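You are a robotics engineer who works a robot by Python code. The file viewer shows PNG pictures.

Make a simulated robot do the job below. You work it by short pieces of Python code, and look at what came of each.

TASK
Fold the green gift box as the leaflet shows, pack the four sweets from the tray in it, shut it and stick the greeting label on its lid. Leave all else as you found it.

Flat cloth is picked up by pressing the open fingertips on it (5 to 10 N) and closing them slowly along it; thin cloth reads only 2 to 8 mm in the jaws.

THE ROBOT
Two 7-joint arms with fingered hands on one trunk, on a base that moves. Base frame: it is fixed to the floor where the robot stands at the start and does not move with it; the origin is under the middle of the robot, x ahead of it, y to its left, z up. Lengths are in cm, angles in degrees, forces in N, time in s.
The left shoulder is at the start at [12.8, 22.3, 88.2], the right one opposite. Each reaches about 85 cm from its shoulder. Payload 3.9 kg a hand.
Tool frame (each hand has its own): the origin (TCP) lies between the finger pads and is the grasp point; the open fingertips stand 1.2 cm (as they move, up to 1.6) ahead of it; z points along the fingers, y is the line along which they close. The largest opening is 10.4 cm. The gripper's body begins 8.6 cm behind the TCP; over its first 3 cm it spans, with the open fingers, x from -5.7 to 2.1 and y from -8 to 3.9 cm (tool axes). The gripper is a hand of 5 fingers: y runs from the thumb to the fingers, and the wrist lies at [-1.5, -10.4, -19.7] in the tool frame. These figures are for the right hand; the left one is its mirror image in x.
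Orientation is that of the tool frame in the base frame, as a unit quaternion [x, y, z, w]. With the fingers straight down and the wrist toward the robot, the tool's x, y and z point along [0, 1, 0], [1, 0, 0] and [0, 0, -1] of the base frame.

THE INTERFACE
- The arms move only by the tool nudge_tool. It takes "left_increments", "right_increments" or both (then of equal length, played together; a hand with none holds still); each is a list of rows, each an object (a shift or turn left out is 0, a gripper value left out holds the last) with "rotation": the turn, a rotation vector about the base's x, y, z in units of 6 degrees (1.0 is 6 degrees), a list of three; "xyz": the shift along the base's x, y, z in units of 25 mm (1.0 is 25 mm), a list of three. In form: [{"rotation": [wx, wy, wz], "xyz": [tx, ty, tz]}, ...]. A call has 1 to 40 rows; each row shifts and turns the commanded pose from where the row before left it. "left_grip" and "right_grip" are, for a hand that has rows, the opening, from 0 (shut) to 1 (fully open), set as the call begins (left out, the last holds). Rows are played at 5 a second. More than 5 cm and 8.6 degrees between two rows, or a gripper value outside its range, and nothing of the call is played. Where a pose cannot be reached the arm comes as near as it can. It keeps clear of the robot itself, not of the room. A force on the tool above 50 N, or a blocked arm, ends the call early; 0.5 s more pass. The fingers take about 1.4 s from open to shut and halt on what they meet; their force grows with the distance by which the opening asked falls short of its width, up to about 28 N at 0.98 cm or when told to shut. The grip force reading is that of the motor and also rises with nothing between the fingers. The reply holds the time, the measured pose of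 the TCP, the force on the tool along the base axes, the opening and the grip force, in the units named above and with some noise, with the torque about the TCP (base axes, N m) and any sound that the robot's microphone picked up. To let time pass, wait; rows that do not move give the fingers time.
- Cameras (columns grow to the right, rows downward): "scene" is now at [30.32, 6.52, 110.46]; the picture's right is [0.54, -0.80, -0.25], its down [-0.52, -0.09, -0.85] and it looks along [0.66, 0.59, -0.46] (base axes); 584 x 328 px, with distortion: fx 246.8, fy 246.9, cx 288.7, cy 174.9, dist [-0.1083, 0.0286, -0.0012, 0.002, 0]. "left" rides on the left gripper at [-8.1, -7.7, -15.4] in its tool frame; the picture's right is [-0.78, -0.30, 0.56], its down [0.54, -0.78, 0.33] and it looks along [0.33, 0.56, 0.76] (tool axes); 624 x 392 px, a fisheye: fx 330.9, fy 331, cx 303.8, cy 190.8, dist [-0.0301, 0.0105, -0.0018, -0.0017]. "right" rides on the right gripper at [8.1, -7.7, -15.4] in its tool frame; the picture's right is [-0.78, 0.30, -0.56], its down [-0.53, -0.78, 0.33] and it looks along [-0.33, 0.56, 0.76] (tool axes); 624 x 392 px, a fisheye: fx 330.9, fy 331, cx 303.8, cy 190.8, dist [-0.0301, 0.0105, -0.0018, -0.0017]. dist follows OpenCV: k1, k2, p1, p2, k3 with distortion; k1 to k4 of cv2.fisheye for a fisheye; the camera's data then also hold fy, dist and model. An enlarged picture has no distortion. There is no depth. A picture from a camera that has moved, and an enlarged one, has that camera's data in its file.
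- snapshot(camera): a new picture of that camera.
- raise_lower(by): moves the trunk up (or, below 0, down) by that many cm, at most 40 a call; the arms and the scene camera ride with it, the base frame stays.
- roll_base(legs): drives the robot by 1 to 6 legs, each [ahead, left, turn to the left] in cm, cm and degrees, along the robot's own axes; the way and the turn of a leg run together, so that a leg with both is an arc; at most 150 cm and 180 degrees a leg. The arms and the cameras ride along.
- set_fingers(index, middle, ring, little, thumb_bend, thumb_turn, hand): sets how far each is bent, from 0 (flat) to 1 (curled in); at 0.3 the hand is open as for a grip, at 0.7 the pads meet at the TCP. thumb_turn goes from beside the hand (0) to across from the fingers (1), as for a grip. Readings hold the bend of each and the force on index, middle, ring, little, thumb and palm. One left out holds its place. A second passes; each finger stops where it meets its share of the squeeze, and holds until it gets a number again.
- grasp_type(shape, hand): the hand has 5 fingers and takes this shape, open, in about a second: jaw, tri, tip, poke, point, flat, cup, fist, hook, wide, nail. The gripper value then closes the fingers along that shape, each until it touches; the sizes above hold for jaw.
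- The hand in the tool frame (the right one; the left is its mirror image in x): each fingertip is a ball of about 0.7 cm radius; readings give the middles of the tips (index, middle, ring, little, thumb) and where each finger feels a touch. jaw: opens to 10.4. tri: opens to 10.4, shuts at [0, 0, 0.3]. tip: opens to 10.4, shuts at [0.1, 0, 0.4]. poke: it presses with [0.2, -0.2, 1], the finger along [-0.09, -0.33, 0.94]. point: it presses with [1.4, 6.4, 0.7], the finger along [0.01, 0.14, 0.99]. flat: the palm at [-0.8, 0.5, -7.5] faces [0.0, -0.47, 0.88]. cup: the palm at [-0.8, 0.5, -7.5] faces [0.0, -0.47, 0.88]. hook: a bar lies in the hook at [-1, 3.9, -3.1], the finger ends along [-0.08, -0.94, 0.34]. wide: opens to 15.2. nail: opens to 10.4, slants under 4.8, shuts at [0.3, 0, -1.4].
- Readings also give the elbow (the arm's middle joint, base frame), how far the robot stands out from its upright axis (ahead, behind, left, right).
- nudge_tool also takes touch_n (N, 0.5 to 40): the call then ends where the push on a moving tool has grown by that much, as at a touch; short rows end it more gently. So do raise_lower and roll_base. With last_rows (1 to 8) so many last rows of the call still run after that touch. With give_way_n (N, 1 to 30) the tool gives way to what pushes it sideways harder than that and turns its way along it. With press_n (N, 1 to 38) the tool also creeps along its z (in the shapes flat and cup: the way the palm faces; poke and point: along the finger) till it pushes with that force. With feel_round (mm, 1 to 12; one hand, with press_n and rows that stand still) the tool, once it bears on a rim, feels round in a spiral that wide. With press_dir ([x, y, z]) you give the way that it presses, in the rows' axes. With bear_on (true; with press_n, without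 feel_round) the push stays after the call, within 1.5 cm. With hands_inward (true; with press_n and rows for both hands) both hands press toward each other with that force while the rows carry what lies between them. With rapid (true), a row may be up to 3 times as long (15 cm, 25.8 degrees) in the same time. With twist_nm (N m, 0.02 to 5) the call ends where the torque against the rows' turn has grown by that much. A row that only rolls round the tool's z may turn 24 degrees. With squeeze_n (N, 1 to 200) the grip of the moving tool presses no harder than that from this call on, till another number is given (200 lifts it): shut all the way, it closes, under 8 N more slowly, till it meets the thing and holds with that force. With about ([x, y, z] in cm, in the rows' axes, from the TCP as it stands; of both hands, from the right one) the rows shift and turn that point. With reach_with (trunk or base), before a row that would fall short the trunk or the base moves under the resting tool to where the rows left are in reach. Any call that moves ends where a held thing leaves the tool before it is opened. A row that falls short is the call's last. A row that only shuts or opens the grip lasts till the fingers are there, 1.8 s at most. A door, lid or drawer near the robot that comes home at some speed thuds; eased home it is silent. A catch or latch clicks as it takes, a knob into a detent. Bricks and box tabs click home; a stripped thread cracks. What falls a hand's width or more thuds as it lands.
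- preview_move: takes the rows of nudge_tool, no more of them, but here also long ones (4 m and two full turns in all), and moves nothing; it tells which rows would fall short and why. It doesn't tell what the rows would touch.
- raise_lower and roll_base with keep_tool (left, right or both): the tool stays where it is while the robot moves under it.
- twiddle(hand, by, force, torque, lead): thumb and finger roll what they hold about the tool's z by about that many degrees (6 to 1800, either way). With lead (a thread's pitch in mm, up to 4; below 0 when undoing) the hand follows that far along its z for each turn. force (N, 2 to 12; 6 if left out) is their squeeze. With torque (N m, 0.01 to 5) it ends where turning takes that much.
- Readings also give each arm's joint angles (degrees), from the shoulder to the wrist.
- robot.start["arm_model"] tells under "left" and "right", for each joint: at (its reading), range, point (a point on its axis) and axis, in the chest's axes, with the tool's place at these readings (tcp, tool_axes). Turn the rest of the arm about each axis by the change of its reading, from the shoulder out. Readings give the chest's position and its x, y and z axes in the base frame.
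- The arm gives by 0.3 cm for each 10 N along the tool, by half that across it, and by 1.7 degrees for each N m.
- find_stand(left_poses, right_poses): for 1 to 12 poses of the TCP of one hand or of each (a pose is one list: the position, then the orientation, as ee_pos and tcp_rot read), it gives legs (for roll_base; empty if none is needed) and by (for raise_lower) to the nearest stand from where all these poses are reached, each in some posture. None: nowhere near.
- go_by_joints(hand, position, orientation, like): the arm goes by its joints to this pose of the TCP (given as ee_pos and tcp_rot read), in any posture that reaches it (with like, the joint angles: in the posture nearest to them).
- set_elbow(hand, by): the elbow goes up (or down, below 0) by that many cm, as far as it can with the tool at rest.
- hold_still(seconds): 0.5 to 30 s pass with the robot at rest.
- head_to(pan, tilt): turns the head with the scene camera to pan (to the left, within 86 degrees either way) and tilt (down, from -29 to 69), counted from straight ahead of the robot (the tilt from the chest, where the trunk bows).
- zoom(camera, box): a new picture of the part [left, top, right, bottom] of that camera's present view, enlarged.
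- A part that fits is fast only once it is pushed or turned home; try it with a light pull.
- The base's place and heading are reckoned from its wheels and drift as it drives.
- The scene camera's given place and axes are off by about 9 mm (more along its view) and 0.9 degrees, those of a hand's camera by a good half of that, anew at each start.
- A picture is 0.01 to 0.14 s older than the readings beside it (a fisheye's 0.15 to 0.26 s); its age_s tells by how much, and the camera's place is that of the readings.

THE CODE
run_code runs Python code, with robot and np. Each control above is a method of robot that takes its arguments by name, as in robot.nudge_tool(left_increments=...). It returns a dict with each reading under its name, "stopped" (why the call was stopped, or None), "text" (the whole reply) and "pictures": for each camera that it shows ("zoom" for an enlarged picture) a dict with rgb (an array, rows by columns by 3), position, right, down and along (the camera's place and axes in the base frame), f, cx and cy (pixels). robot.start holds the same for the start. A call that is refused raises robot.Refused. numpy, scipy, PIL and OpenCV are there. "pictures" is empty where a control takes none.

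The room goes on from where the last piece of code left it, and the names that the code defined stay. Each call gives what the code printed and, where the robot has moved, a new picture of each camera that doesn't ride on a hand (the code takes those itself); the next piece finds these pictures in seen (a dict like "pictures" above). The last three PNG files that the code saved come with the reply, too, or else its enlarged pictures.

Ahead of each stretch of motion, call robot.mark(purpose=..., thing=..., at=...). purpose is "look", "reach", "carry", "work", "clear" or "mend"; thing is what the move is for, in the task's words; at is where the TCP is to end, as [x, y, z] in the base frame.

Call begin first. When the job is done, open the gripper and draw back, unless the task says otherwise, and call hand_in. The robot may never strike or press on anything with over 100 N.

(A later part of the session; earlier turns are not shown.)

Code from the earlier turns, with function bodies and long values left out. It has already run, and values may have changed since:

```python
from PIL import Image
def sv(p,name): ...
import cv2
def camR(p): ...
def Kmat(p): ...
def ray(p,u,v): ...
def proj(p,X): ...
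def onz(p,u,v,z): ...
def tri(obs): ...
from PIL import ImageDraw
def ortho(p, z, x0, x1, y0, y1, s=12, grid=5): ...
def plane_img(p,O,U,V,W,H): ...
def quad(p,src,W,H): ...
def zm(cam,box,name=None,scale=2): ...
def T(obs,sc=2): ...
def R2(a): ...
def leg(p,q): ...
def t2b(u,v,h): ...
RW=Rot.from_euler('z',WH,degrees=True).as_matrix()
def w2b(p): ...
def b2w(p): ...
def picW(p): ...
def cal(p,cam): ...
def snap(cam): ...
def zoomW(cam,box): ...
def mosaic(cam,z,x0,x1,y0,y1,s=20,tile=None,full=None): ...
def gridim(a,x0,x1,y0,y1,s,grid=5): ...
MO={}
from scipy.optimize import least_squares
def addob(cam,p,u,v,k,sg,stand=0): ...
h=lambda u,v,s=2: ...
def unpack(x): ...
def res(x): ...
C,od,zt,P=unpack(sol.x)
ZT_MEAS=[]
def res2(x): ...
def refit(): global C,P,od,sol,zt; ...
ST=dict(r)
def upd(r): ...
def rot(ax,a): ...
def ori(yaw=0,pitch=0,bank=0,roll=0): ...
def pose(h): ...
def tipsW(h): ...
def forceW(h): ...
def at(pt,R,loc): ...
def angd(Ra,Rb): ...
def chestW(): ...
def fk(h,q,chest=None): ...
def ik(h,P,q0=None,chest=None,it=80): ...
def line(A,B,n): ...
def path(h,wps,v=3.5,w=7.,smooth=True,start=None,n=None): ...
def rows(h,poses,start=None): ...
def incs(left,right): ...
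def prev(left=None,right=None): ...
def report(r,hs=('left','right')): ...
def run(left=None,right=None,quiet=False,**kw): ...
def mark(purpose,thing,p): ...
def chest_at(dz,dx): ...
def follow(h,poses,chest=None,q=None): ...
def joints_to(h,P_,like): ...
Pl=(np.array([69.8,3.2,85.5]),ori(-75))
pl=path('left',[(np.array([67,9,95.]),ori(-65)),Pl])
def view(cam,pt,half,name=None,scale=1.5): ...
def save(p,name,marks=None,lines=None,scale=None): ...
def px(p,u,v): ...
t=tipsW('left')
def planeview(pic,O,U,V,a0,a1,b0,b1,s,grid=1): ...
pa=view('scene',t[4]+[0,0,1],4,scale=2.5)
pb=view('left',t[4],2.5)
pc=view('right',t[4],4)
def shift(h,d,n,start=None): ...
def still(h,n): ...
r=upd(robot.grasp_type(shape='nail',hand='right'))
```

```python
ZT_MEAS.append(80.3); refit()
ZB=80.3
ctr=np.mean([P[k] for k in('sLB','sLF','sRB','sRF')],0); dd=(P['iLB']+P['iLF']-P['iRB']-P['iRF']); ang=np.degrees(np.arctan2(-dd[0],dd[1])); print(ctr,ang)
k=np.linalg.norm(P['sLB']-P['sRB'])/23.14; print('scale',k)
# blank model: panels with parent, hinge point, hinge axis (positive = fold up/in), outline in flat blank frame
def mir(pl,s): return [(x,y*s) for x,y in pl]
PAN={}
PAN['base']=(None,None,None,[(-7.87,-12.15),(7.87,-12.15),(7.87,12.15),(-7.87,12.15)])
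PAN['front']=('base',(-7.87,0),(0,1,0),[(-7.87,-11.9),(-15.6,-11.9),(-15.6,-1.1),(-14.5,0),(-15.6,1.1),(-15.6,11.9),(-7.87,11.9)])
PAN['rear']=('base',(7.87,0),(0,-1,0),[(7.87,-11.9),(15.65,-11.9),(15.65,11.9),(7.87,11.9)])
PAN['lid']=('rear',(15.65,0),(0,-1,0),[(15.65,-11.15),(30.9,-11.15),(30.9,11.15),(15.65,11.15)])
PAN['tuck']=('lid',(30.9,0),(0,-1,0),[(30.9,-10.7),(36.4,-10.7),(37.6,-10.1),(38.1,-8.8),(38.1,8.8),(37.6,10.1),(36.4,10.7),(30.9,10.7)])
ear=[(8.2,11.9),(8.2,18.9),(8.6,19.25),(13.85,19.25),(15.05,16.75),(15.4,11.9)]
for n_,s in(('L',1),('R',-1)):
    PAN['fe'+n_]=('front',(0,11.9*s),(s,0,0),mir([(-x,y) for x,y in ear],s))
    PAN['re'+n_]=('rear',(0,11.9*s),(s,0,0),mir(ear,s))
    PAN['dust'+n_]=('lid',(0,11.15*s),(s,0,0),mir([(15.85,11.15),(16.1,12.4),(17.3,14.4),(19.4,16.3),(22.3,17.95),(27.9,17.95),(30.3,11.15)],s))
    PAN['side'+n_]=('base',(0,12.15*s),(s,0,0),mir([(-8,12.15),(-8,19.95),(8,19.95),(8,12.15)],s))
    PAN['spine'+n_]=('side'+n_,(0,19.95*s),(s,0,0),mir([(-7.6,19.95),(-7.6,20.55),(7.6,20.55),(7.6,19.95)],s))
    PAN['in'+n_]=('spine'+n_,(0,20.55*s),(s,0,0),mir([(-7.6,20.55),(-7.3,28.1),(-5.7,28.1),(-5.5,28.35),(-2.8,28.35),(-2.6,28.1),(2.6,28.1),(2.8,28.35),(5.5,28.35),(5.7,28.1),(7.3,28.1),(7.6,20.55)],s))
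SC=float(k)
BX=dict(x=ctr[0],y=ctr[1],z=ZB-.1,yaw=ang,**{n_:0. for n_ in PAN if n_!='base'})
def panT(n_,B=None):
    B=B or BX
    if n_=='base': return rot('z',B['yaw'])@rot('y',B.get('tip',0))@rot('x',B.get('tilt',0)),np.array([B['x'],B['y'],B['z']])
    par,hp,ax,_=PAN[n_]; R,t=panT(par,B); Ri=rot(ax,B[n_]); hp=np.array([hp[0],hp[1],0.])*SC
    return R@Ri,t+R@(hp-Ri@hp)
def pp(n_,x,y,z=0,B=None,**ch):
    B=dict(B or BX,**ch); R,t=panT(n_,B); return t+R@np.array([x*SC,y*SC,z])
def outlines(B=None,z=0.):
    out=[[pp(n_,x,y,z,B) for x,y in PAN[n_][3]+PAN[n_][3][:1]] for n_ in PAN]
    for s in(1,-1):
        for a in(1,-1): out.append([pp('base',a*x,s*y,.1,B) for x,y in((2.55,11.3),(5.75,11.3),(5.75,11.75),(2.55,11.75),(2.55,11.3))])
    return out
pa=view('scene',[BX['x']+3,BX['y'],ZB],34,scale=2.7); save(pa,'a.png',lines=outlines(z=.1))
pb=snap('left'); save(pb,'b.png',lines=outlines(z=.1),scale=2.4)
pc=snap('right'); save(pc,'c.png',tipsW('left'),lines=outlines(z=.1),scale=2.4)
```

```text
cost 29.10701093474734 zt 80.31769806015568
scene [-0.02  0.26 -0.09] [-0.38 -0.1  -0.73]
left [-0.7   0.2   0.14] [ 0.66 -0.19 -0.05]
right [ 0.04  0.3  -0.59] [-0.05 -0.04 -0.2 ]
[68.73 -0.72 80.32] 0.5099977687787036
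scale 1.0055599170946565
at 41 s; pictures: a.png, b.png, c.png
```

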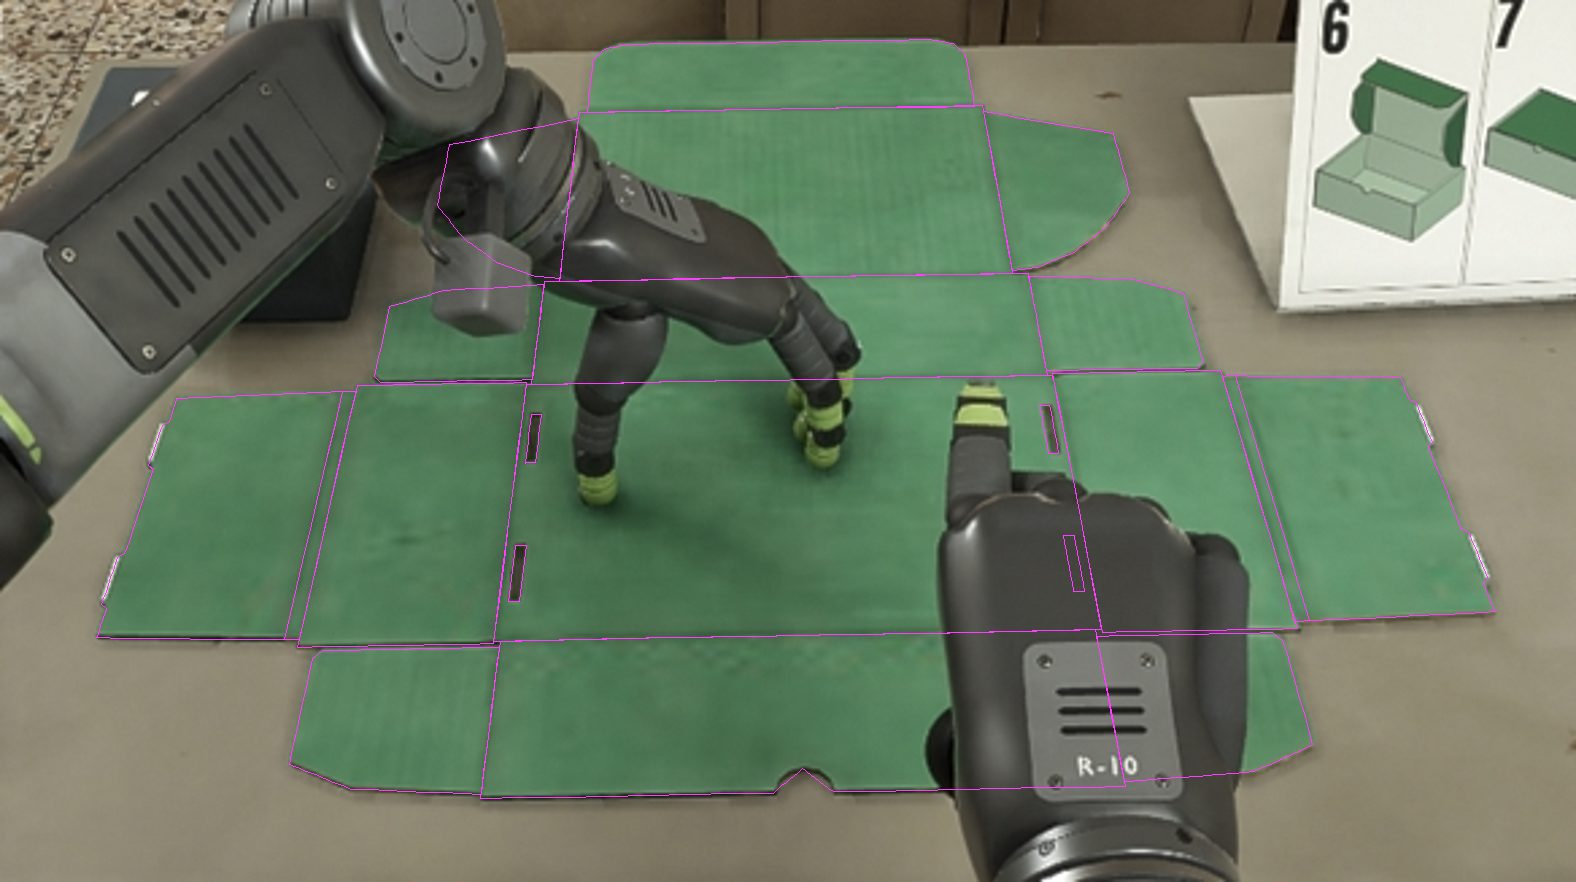

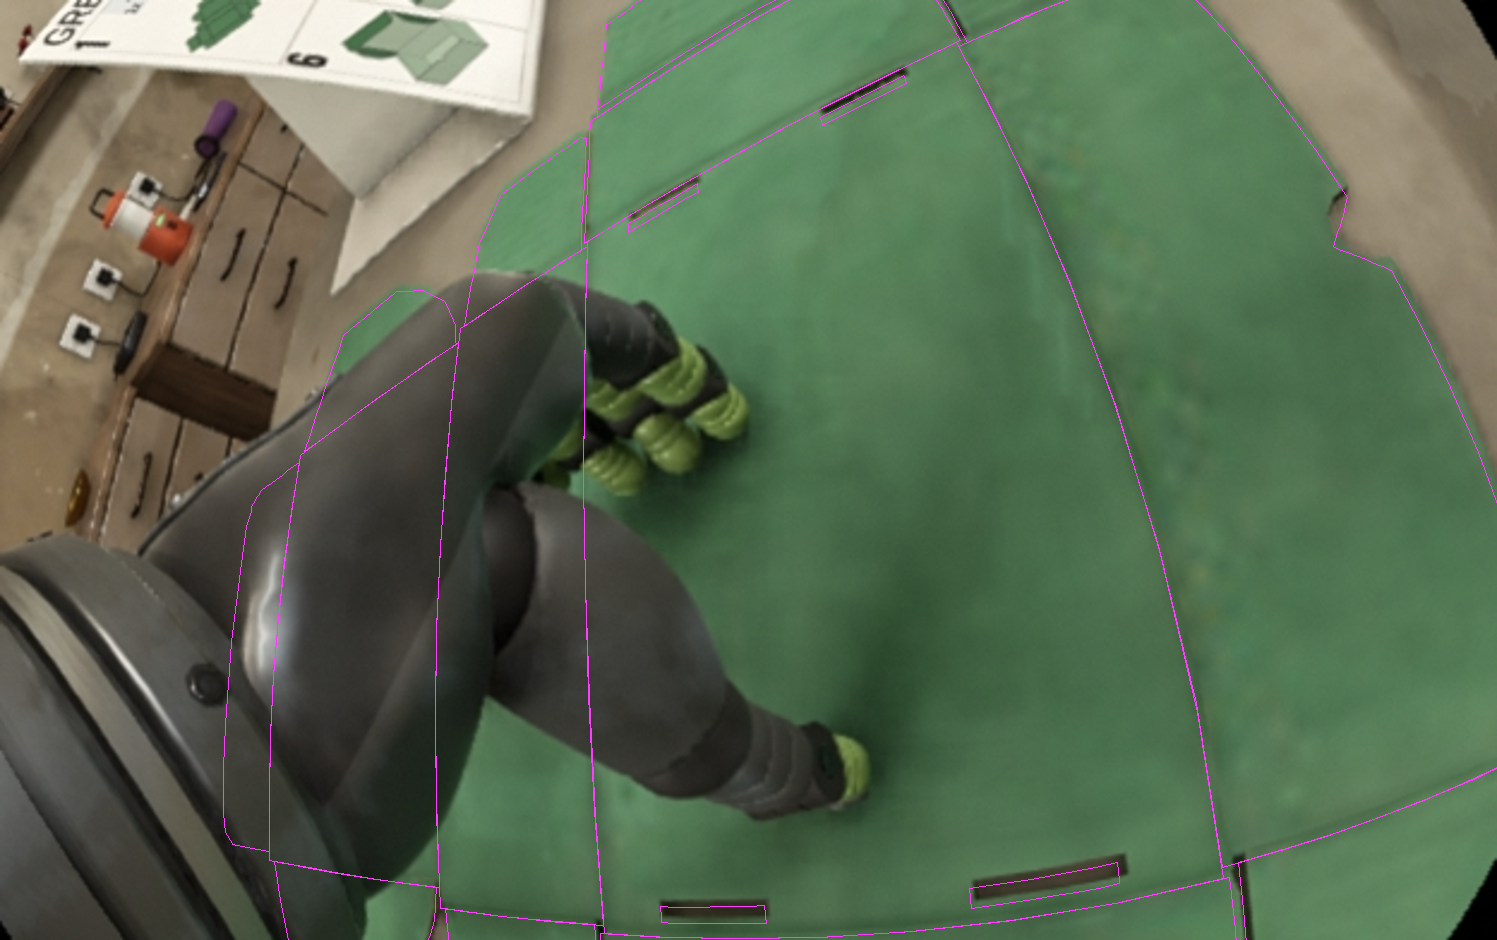

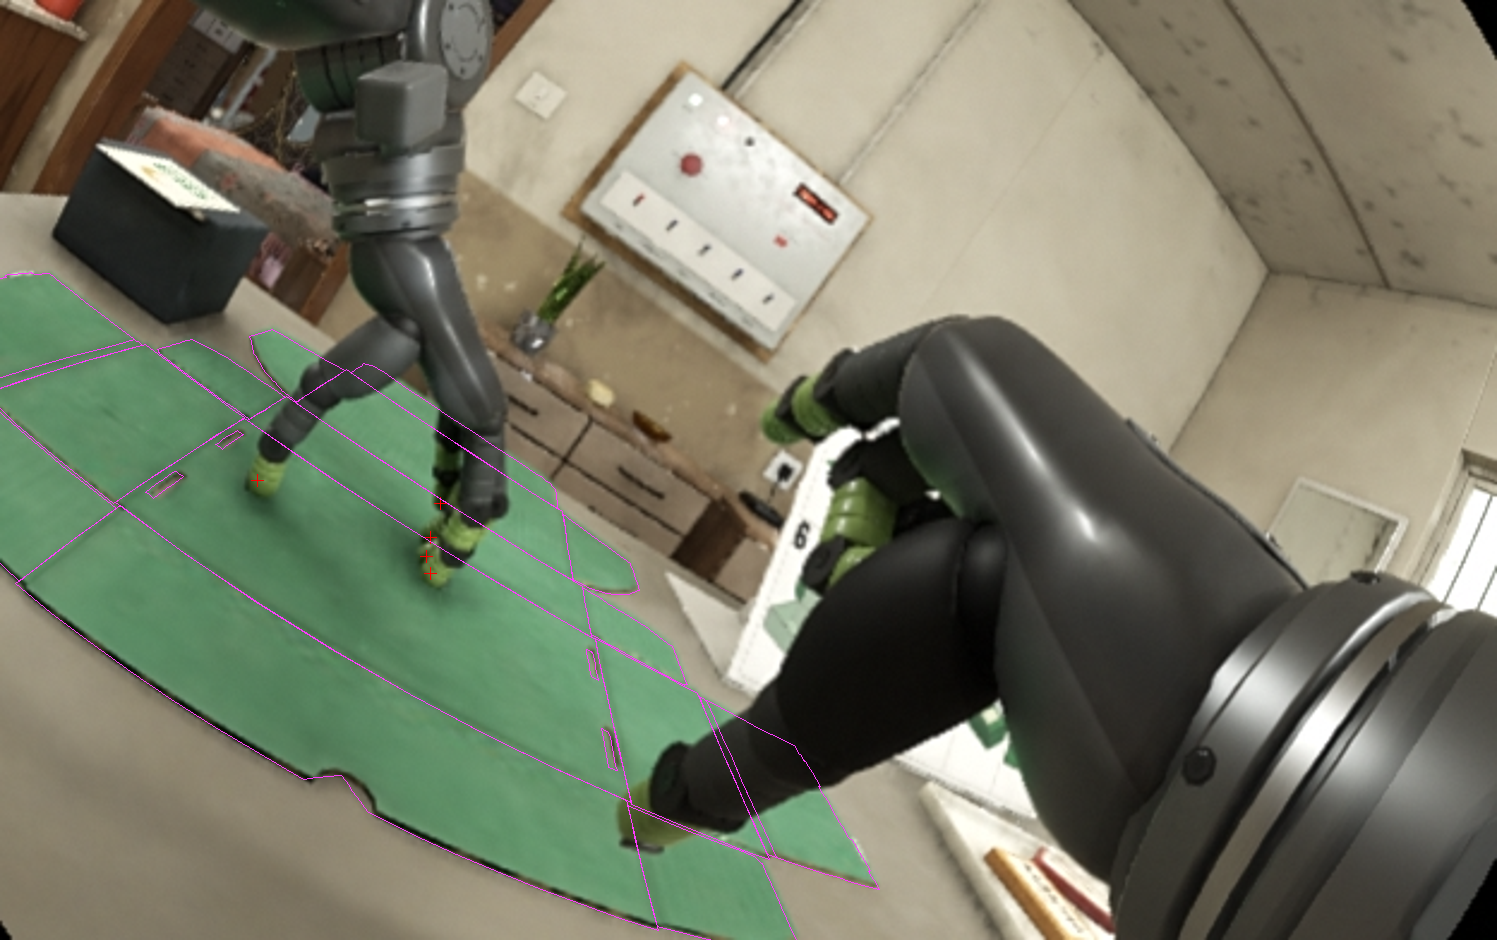

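```python
Pr=(np.array([53.6,-5.5,83.0]),ori(0,25))
mark('reach','green gift box: front wall',Pr[0])
r=run(right=path('right',[Pr],v=2.5,w=5),right_grip=0.42)
print(ST['right_fingertips'],tipsW('right')[[0,4]],ST['right_joint angles'])
pb=view('right',pose('right')[0],6); save(pb,'b.png',tipsW('right')[[0,4]])
pa=view('left',pose('right')[0],6)
if pa: save(pa,'a.png',tipsW('right')[[0,4]])
```

```text
t 44.1 stopped: None
  >> left_still pressing with: 10
  >> left_touch: [-, [0.85, 4.87, 1.22], -, -, [-0.31, -5.5, 1.02]]
  >> right joints allow a turn about the tool's z of: [60.0, -280.0]
  right p [53.64 -5.53 83.05] z [ 0.43 -0.   -0.9 ] y [0.9  0.   0.43] F [-0.06  0.13 -0.7 ] w 4.33 ff [0.0, 0.0, 0.0, 0.0, 0.0, 0.0]
[[0.09, 2.89, -1.41], [-0.85, -0.4, -4.78], [-2.53, -0.69, -5.47], [-3.51, -0.83, -6.25], [0.12, -2.94, -1.47]] [[55.65 -5.43 85.56]
 [50.35 -5.41 83.13]] [56.3, 28.3, -73.9, 122.6, -4.9, -92.1, 75.4]
at 44 s; pictures: scene, b.png, a.png
```

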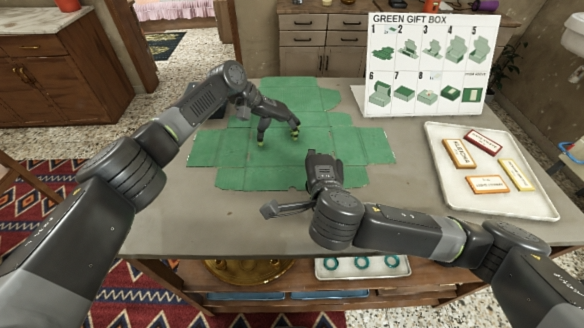

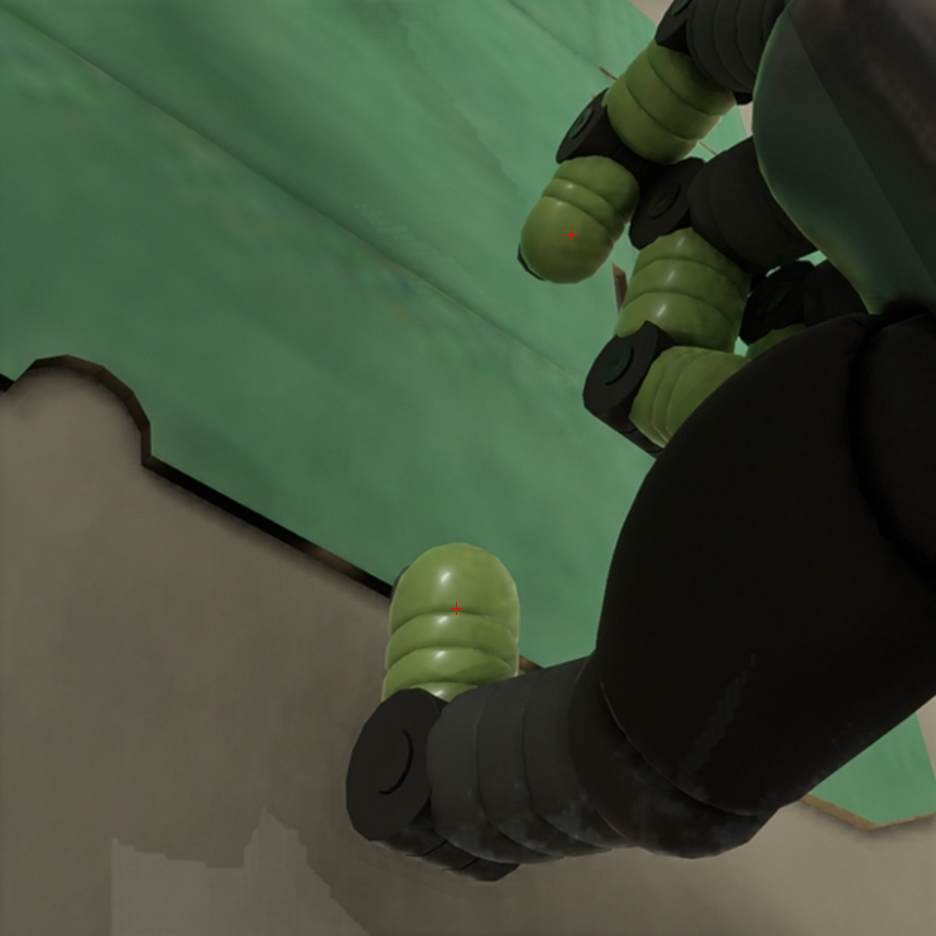

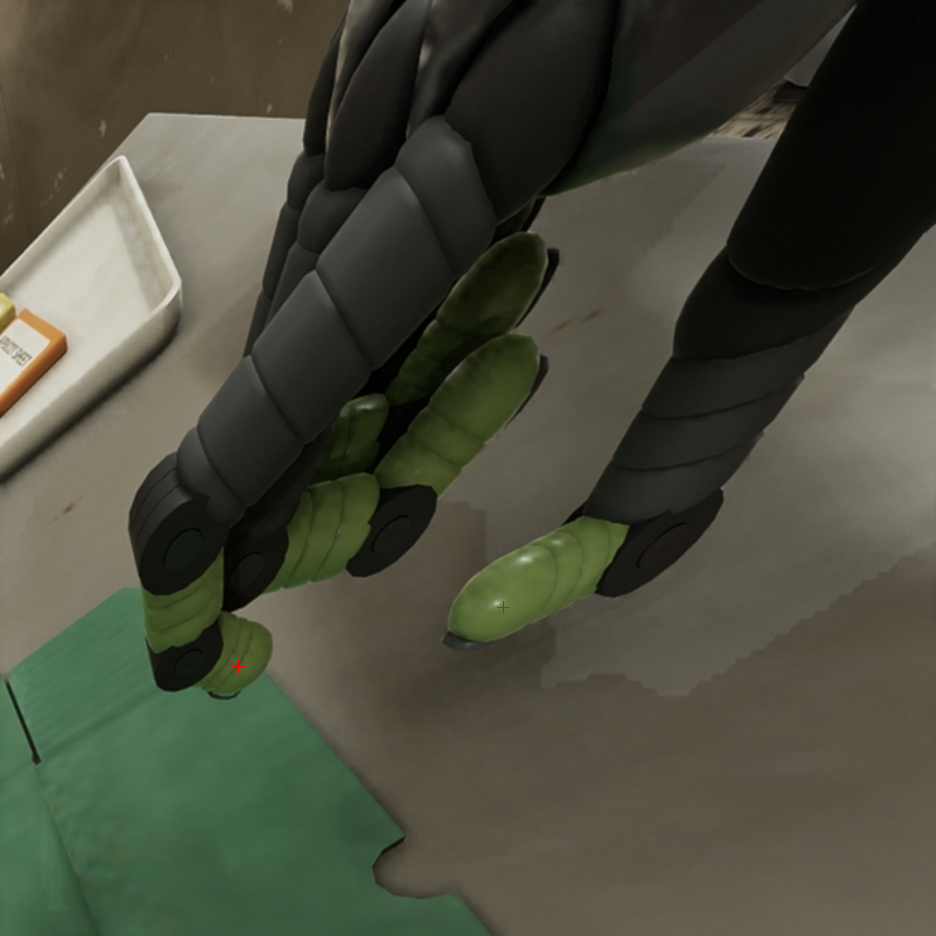

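```python
p,R=pose('right')
for k,o in dict(ip=[px(pb,393,764),px(pa,666,545)],ball=[px(pb,455,605),px(pa,503,607)],nailL=[px(pb,400,572),px(pa,450,648)],dip=[px(pb,583,122),px(pa,190,660)]).items():
    X,e=tri(o); print(k,X,R.T@(X-p),e)
```

```text
ip [48.11 -4.86 82.95] [ 0.67 -5.04 -2.27] [0.08, 0.08]
ball [50.37 -5.38 83.16] [ 0.15 -2.91 -1.49] [0.01, 0.01]
nailL [51.16 -5.19 82.61] [ 0.34 -2.43 -0.66] [0.25, 0.25]
dip [56.8  -4.85 86.74] [ 0.67  4.44 -1.99] [0.13, 0.13]
at 44 s; pictures: none, as the robot has not moved
```

```python
NAIL=np.array([0.12,-2.43,-0.55]); ZT=80.1
Pr=at([52.1,-5.0,ZT+.35],ori(0,8),NAIL)
mark('work','green gift box: get under the front wall',Pr[0]+[1.8,0,-.4])
r=run(right=path('right',[Pr],v=1.5,w=4),quiet=True)
r=run(right=still('right',3),press_n=3,press_dir=[0,0,-1])
p,R=pose('right'); print('nail',p+R@NAIL)
r=run(right=shift('right',[1.6,0,0],8),press_n=3,press_dir=[0,0,-1])
p,R=pose('right'); print('nail',p+R@NAIL,ST['right_fingertips'])
pb=view('right',p+R@NAIL,4); save(pb,'b.png',[p+R@NAIL],lines=outlines(z=.1))
pa=view('left',p+R@NAIL,4)
if pa: save(pa,'a.png',[p+R@NAIL],lines=outlines(z=.1))
```

```text
t 47.0 stopped: None
  >> left_mean force: [0.23, -0.03, 10.09]
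  >> left_still pressing with: 10
  >> left_touch: [-, [0.98, 4.82, 1.11], -, -, [-0.27, -5.25, 1.03]]
  >> right_mean force: [-0.22, 0.19, -0.01]
  >> right joints allow a turn about the tool's z of: [30.0, -230.0]
  right p [54.64 -4.99 80.  ] z [ 0.14  0.   -0.99] y [ 0.99 -0.    0.14] F [ 1.73  0.49 -0.6 ] w 4.33 ff [0.1, 0.1, 0.1, 0.1, 0.0, 0.1]
nail [52.16 -4.87 80.21]
t 49.1 stopped: None
  >> left_still pressing with: 10
  >> left_touch: [[-0.76, 5.1, 1.11], [0.8, 4.85, 1.12], -, -, [-0.24, -5.43, 0.93]]
  >> right_touch: [-, -, -, -, [-0.15, -2.72, -0.69]]
  >> right joints allow a turn about the tool's z of: [40.0, -230.0]
  right p [56.09 -4.94 79.77] z [ 0.13  0.   -0.99] y [0.99 0.   0.13] F [-6.44 -1.08  2.5 ] w 4.34 ff [0.0, 0.0, 0.0, 0.1, 8.7, 0.1]
nail [53.61 -4.83 80.01] [[0.09, 2.89, -1.41], [-0.85, -0.4, -4.78], [-2.53, -0.69, -5.47], [-3.51, -0.83, -6.25], [0.12, -2.94, -1.47]]
at 49 s; pictures: scene, b.png, a.png
```

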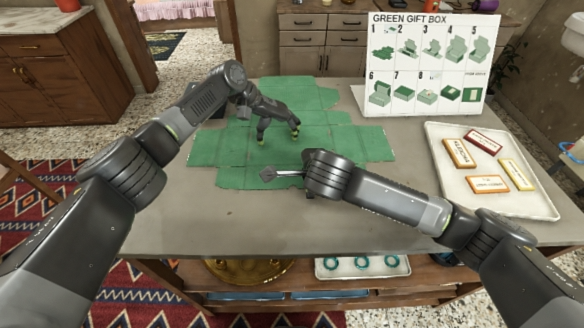

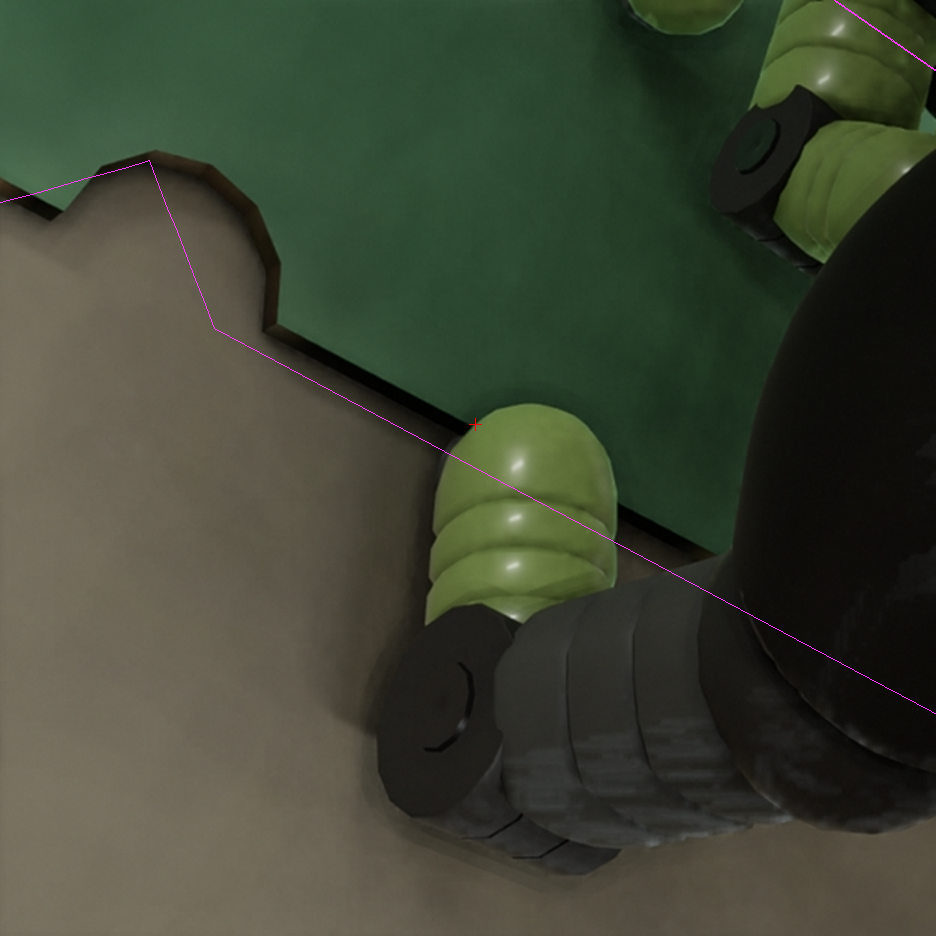

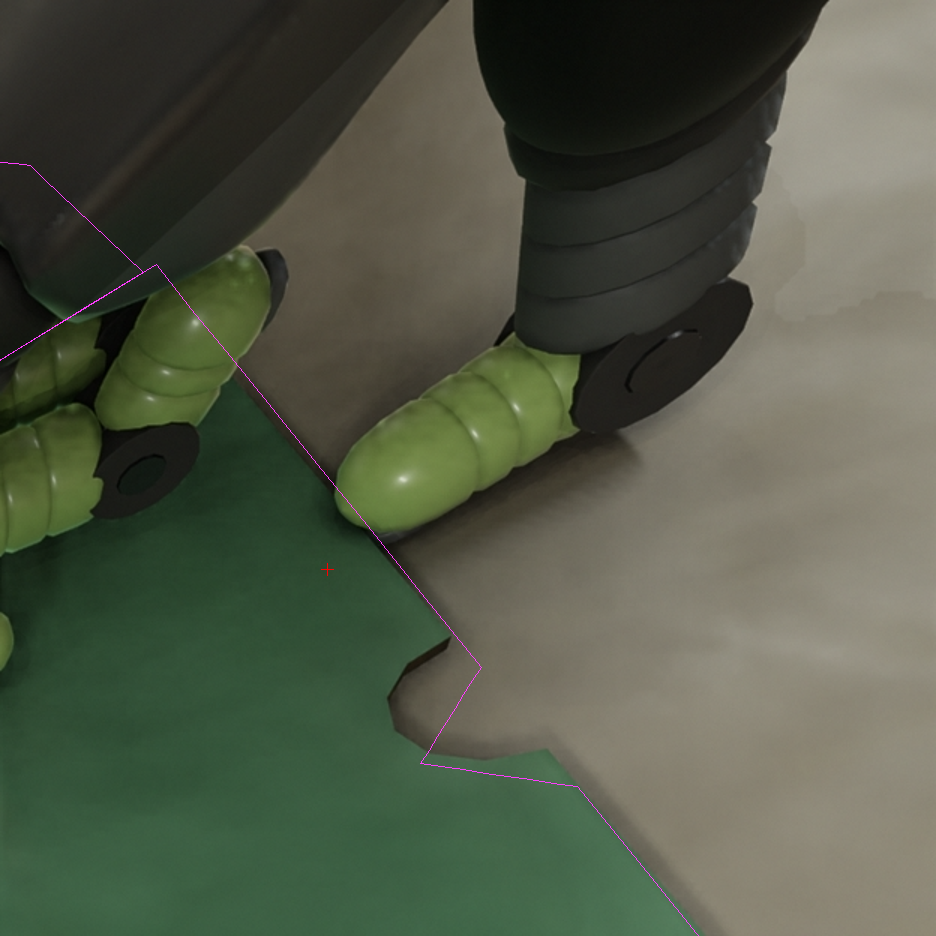

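```python
def bdir(v): v=RW@np.array(v,float); return [float(x) for x in v/np.linalg.norm(v)]
p,R=pose('right')
arc=[(p+np.array([7.77*(1-np.cos(np.radians(a))),0,7.77*np.sin(np.radians(a))]),R) for a in (1.5,3,5,7.5,10,13,16,19,22)]
mark('work','green gift box: fold the front wall up',arc[-1][0])
r=run(right=arc,press_n=3.5,press_dir=bdir([1,0,-.15]))
p,R=pose('right'); print('nail',p+R@NAIL)
pb=view('right',p+R@NAIL,6); save(pb,'b.png',[p+R@NAIL],lines=outlines(z=.1))
pa=snap('left'); save(pa,'a.png',[p+R@NAIL],lines=outlines(z=.1),scale=2)
```

```text
t 51.3 stopped: None
  >> left_still pressing with: 10
  >> left_touch: [-, [0.79, 4.93, 1.14], -, -, [-0.33, -5.4, 1.04]]
  >> right joints allow a turn about the tool's z of: [100.0, -230.0]
  right p [57.05 -4.96 82.67] z [ 0.13  0.   -0.99] y [ 0.99 -0.    0.13] F [-0.03 -0.1   0.6 ] w 4.35 ff [0.1, 0.0, 0.0, 0.0, 0.1, 0.0]
nail [54.56 -4.83 82.89]
at 51 s; pictures: scene, b.png, a.png
```

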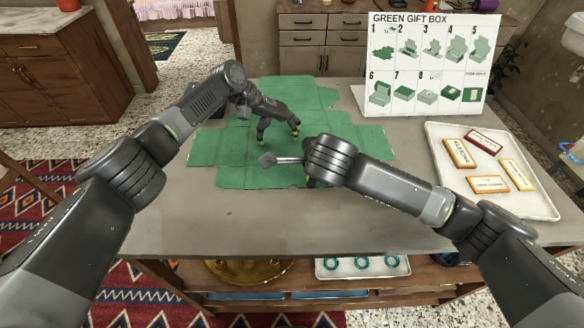

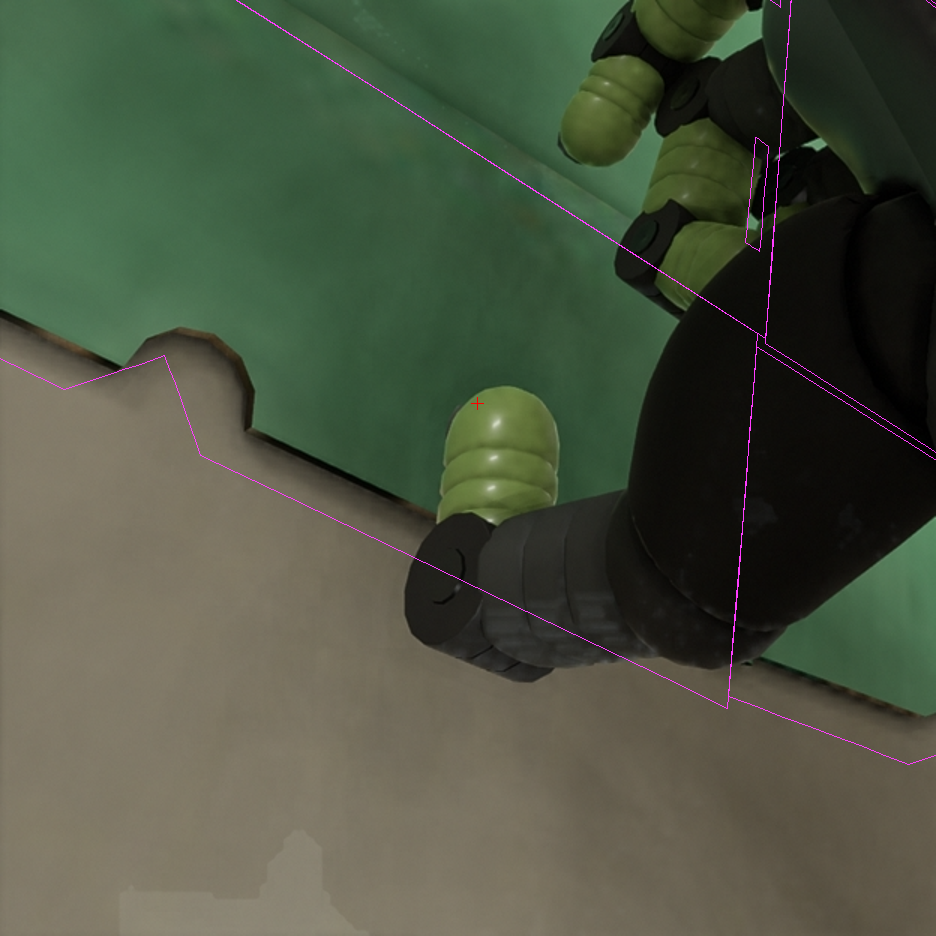

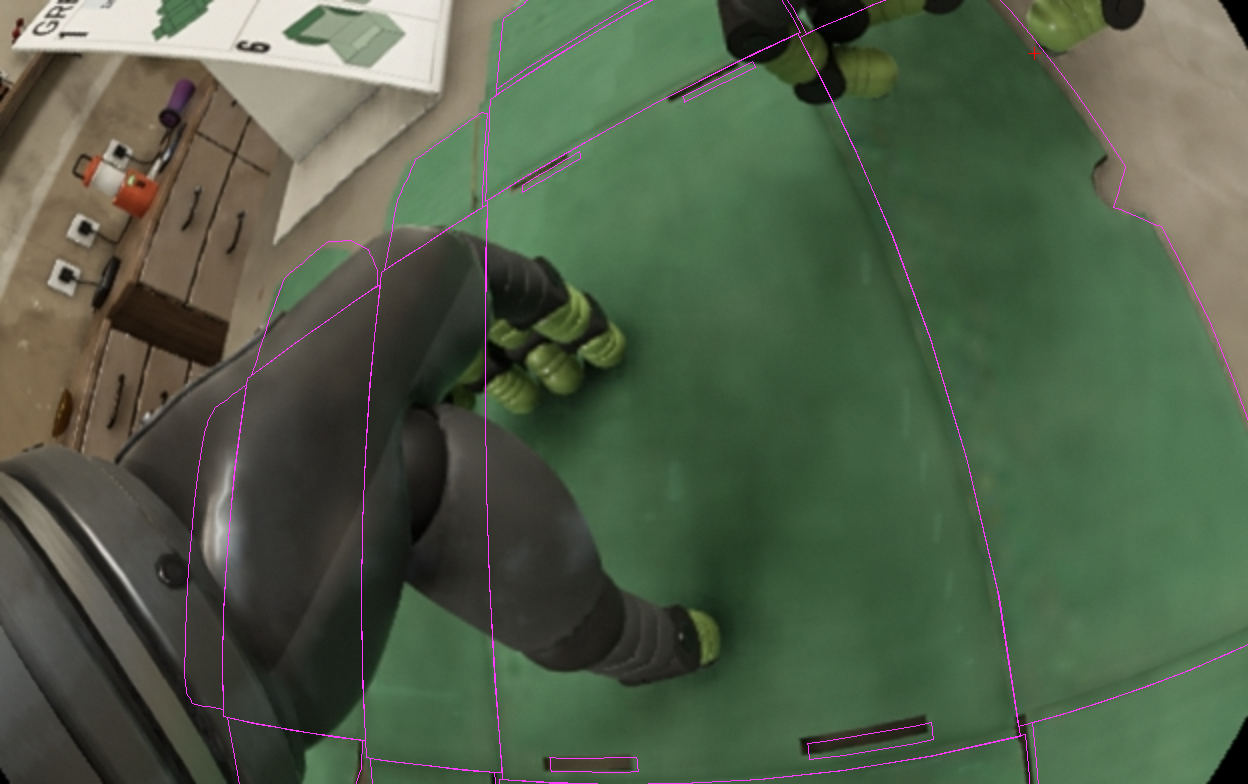

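```python
c,Rc=chestW()
for dx in(-6,-9,-12):
    ch=(c+[dx,0,0],Rc); print(dx)
    for k,P_ in dict(under=at([36.3,-7,78.5],ori(0,8),NAIL),under20=at([36.3,-7,78.5],ori(0,25),NAIL),under_y=at([36.3,-7,78.5],ori(-15,8),NAIL),up=at([43,-7,86],ori(0,8),NAIL)).items():
        q,e,ea,J=follow('right',path('right',[P_]),ch)[-1]; print('   %-10s'%k,'err %.1f %.0f'%(e,ea),np.round(q).astype(int),'elbow',np.round(J[3]))
def fit(obs,free,B=None,show=True):
    B=B if B is not None else BX
    def f(x):
        Bn=dict(B,**dict(zip(free,x))); out=[]
        for (pic,u,v),n_,*xy in obs:
            X=pp(n_,*xy,B=Bn); o,d=ray(pic,u,v); e=(X-o)-d*((X-o)@d); out+=list(e)
        return np.array(out)
    s=least_squares(f,[B[k] for k in free]); B.update(dict(zip(free,map(float,s.x))))
    if show: print({k:round(B[k],2) for k in free},'res',np.linalg.norm(s.fun.reshape(-1,3),axis=1))
fit([(px(pa,868,730),'base',-4.15,11.52,.1),(px(pa,592,764),'base',4.15,11.52,.1),(px(pa,705,80),'base',-4.15,-11.52,.1),(px(pa,541,171),'base',4.15,-11.52,.1),(px(pb,251,428),'front',-15.6,-1.1,.1)],['x','y','yaw'])
```

```text
-6
   under      err 0.0 0 [ 64  33 -86 131  15 -99  89] elbow [ 27. -39.  93.]
   under20    err 0.0 0 [ 34  29 -69 134 -23 -95  68] elbow [ 17. -37.  83.]
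   under_y    err 0.0 0 [  74   27  -96  129   23 -109  110] elbow [ 30. -36.  97.]
   up         err 0.0 0 [ 81  33 -83 124  33 -94  86] elbow [ 30. -39. 101.]
-9
   under      err 0.0 0 [ 64  33 -83 126  16 -95  85] elbow [ 24. -39.  93.]
   under20    err 0.0 0 [ 39  30 -70 130 -18 -93  70] elbow [ 16. -37.  84.]
   under_y    err 0.0 0 [  72   28  -91  124   22 -106  104] elbow [ 27. -36.  96.]
   up         err 0.0 0 [ 79  32 -80 118  32 -91  80] elbow [ 27. -38. 100.]
-12
   under      err 0.0 0 [ 64  32 -80 121  18 -91  81] elbow [ 21. -38.  93.]
   under20    err 0.0 0 [ 43  30 -69 126 -14 -89  72] elbow [ 15. -37.  86.]
   under_y    err 0.0 0 [  71   28  -87  119   21 -103   98] elbow [ 24. -36.  96.]
   up         err 0.0 0 [ 78  30 -77 112  32 -89  75] elbow [ 24. -38.  99.]
{'x': 69.05, 'y': -0.98, 'yaw': 1.66} res [0.08 0.17 0.12 0.19 0.33]
at 51 s; pictures: none, as the robot has not moved
```

```python
s_=snap('scene')
e=[onz(cal(MO['left'][1][0]['raw']|{'f':1,'cx':0,'cy':0},'left'),*((lambda c:c[:2]/c[2])(camR(MO['left'][1][0])@(np.array([110-r_/20,40-c/20,81.6])-MO['left'][1][0]['position']))),ZT) for c,r_ in((100,1453),(700,1451))]
print('table edge',e)
mark('carry','green gift box: slide the front wall over the table edge',[50.6,3,81.2])
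p,R=pose('left')
r=run(left=line((p,R),(p,rot([0,0,1],0)@R@rot('x',-1.3)),1)*2,press_n=9,bear_on=True)
print(tipsW('left'))
r=upd(robot.roll_base(legs=[[-8,0,0]])); report(r); print(r['robot x, y, heading'])
pa=snap('left'); save(pa,'a.png',scale=2)
```

```text
table edge [array([36.76, 35.85, 80.1 ]), array([37.01,  5.07, 80.1 ])]
t 52.4 stopped: stopped in row 2 (left hand): the held thing left the tool; the commanded pose is now the measured one
  >> left_touch: [-, -, -, -, [-0.22, -5.39, 0.98]]
  >> left joints allow a turn about the tool's z of: [10.0, -140.0]
  >> stopped in row 2 (left hand): the held thing left the tool; the commanded pose is now the measured one
  left p [69.8   2.89 81.39] z [ 0.01 -0.01 -1.  ] y [ 0.26 -0.96  0.01] F [-0.12 -1.01  2.1 ] w 8.61 ff [0.0, 0.1, 0.1, 0.0, 1.6, 0.0]
[[70.44 -2.   81.02]
 [72.09 -1.48 81.06]
 [73.78 -1.28 81.5 ]
 [75.14 -0.88 82.95]
 [68.44  7.75 81.  ]]
t 54.2 stopped: None
  left p [61.54  2.8  81.42] z [ 0.02 -0.02 -1.  ] y [ 0.27 -0.96  0.02] F [ 0.39 -0.75  0.  ] w 8.26 ff [0.0, 0.1, 0.0, 0.1, 0.1, 0.0]
  right p [48.63 -5.14 82.57] z [ 0.14  0.   -0.99] y [ 0.99 -0.    0.14] F [ 0.29 -0.41 -0.6 ] w 4.37 ff [0.0, 0.1, 0.0, 0.0, 0.1, 0.0]
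[106.12, -40.18, 107.8]
at 54 s; pictures: scene, a.png
```

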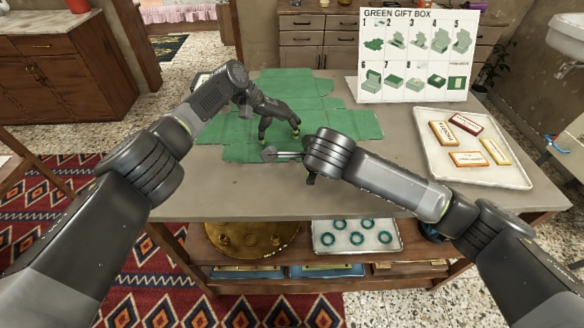

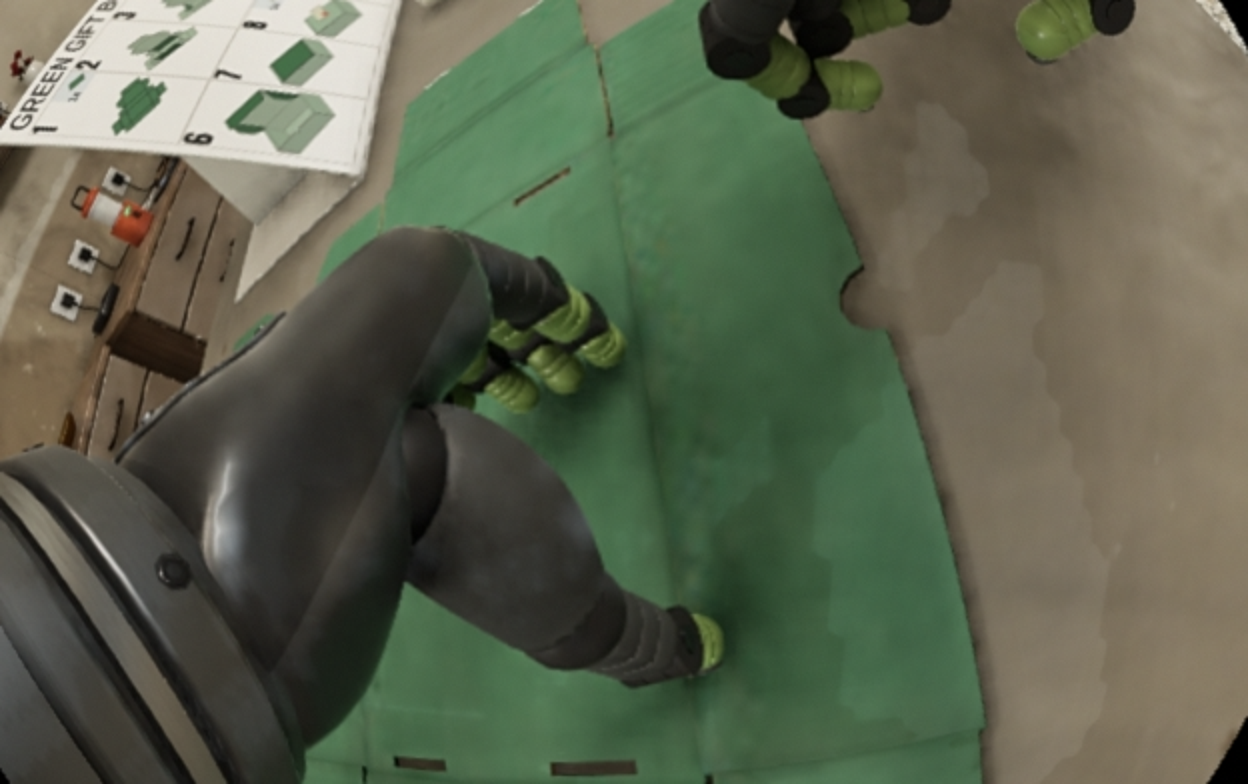

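```python
fit([(px(pa,594,768),'base',-4.15,11.52,.1),(px(pa,420,764),'base',4.15,11.52,.1),(px(pa,542,187),'base',-4.15,-11.52,.1),(px(pa,886,329),'front',-15.6,1.1,.1),(px(pa,863,265),'front',-15.6,-1.1,.1),(px(pa,985,728),'front',-15.6,11.9,.1)],['x','y','yaw'])
EDGE=37.0
BALL=np.array([0.12,-2.94,-1.47])
Pw=at([34.6,-6,78.4],ori(0,32),BALL)
pr=path('right',[at([36,-6,83],ori(0,22),BALL),Pw],v=2.5,w=5)
rr=prev(right=pr); o=follow('right',pr)[-1]; print(o[0],o[1],o[3][3])
print(Pw[0]+Pw[1]@np.array(ST['right_fingertips'][0]))
```

```text
{'x': 69.4, 'y': -0.33, 'yaw': 2.67} res [0.16 0.19 0.08 0.1  0.09 0.12]
PREVIEW every row is in reach
right fingertips at the last pose, as now bent (base frame): [[98.5, 3.4, 81.4], [100.9, -0.6, 82.4], [102.6, -0.8, 83.0], [103.8, -0.9, 83.5], [100.1, -1.4, 78.4]]
[ 32.01  27.86 -68.75 128.   -30.54 -87.34  69.56] 2.1316282072803006e-14 [ 12.23 -36.19  82.09]
[39.58 -6.03 81.44]
at 54 s; pictures: scene
```

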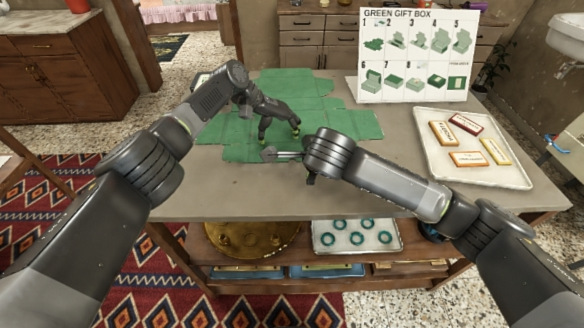

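```python
Pw=at([30.8,-8,79.6],ori(0,34),BALL)
mark('reach','green gift box: front wall',Pw[0])
r=run(right=path('right',[at([36,-7.5,83.2],ori(0,24),BALL),Pw],v=3,w=6))
assert not r['stopped']
mark('carry','green gift box: slide the front wall over the table edge',[41.5,3,81.2])
r=run(left=still('left',4),press_n=7)
assert not r['stopped']
p,R=pose('left'); c0=np.array([BX['x'],BX['y'],p[2]]); Rz=rot('z',-2.2); c1_=np.array([49.2,-0.3,p[2]])
goal=(c1_+Rz@(p-c0),Rz@R)
r=run(left=path('left',[goal],v=1.6),press_n=7)
pa=snap('left'); BX.update(x=49.2,y=-.3,yaw=.5); save(pa,'a.png',lines=outlines(z=.1),scale=2)
pb=view('scene',[BX['x']+5,BX['y'],ZB],34,scale=2.7); save(pb,'b.png',lines=outlines(z=.1))
```

```text
t 57.0 stopped: None
  >> right joints allow a turn about the tool's z of: [70.0, -130.0]
  right p [34.32 -8.22 79.98] z [ 0.56 -0.   -0.83] y [ 0.83 -0.    0.56] F [-0.23  0.6  -0.1 ] w 4.37 ff [0.0, 0.1, 0.0, 0.0, 0.0, 0.1]
t 58.4 stopped: None
  >> left_mean force: [-0.2, 0.41, 4.75]
  >> left_touch: [-, -, -, -, [-0.31, -5.71, 1.0]]
  >> right_mean force: [-0.16, 0.14, 0.19]
  >> left joints allow a turn about the tool's z of: [10.0, -140.0]
  left p [61.48  2.65 81.42] z [ 0.03 -0.01 -1.  ] y [ 0.27 -0.96  0.02] F [1.   0.83 6.3 ] w 8.53 ff [0.1, 0.0, 0.1, 0.1, 6.2, 0.0]
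t 61.9 stopped: None
  >> left_touch: [-, -, -, -, [0.07, -5.38, 1.04]]
  >> left joints allow a turn about the tool's z of: [160.0, -170.0]
  left p [41.55  3.35 81.27] z [ 0.02 -0.01 -1.  ] y [ 0.23 -0.97  0.01] F [0.33 4.3  9.1 ] w 8.39 ff [0.3, 0.0, 0.1, 0.1, 9.5, 0.0]
at 62 s; pictures: scene, a.png, b.png
```

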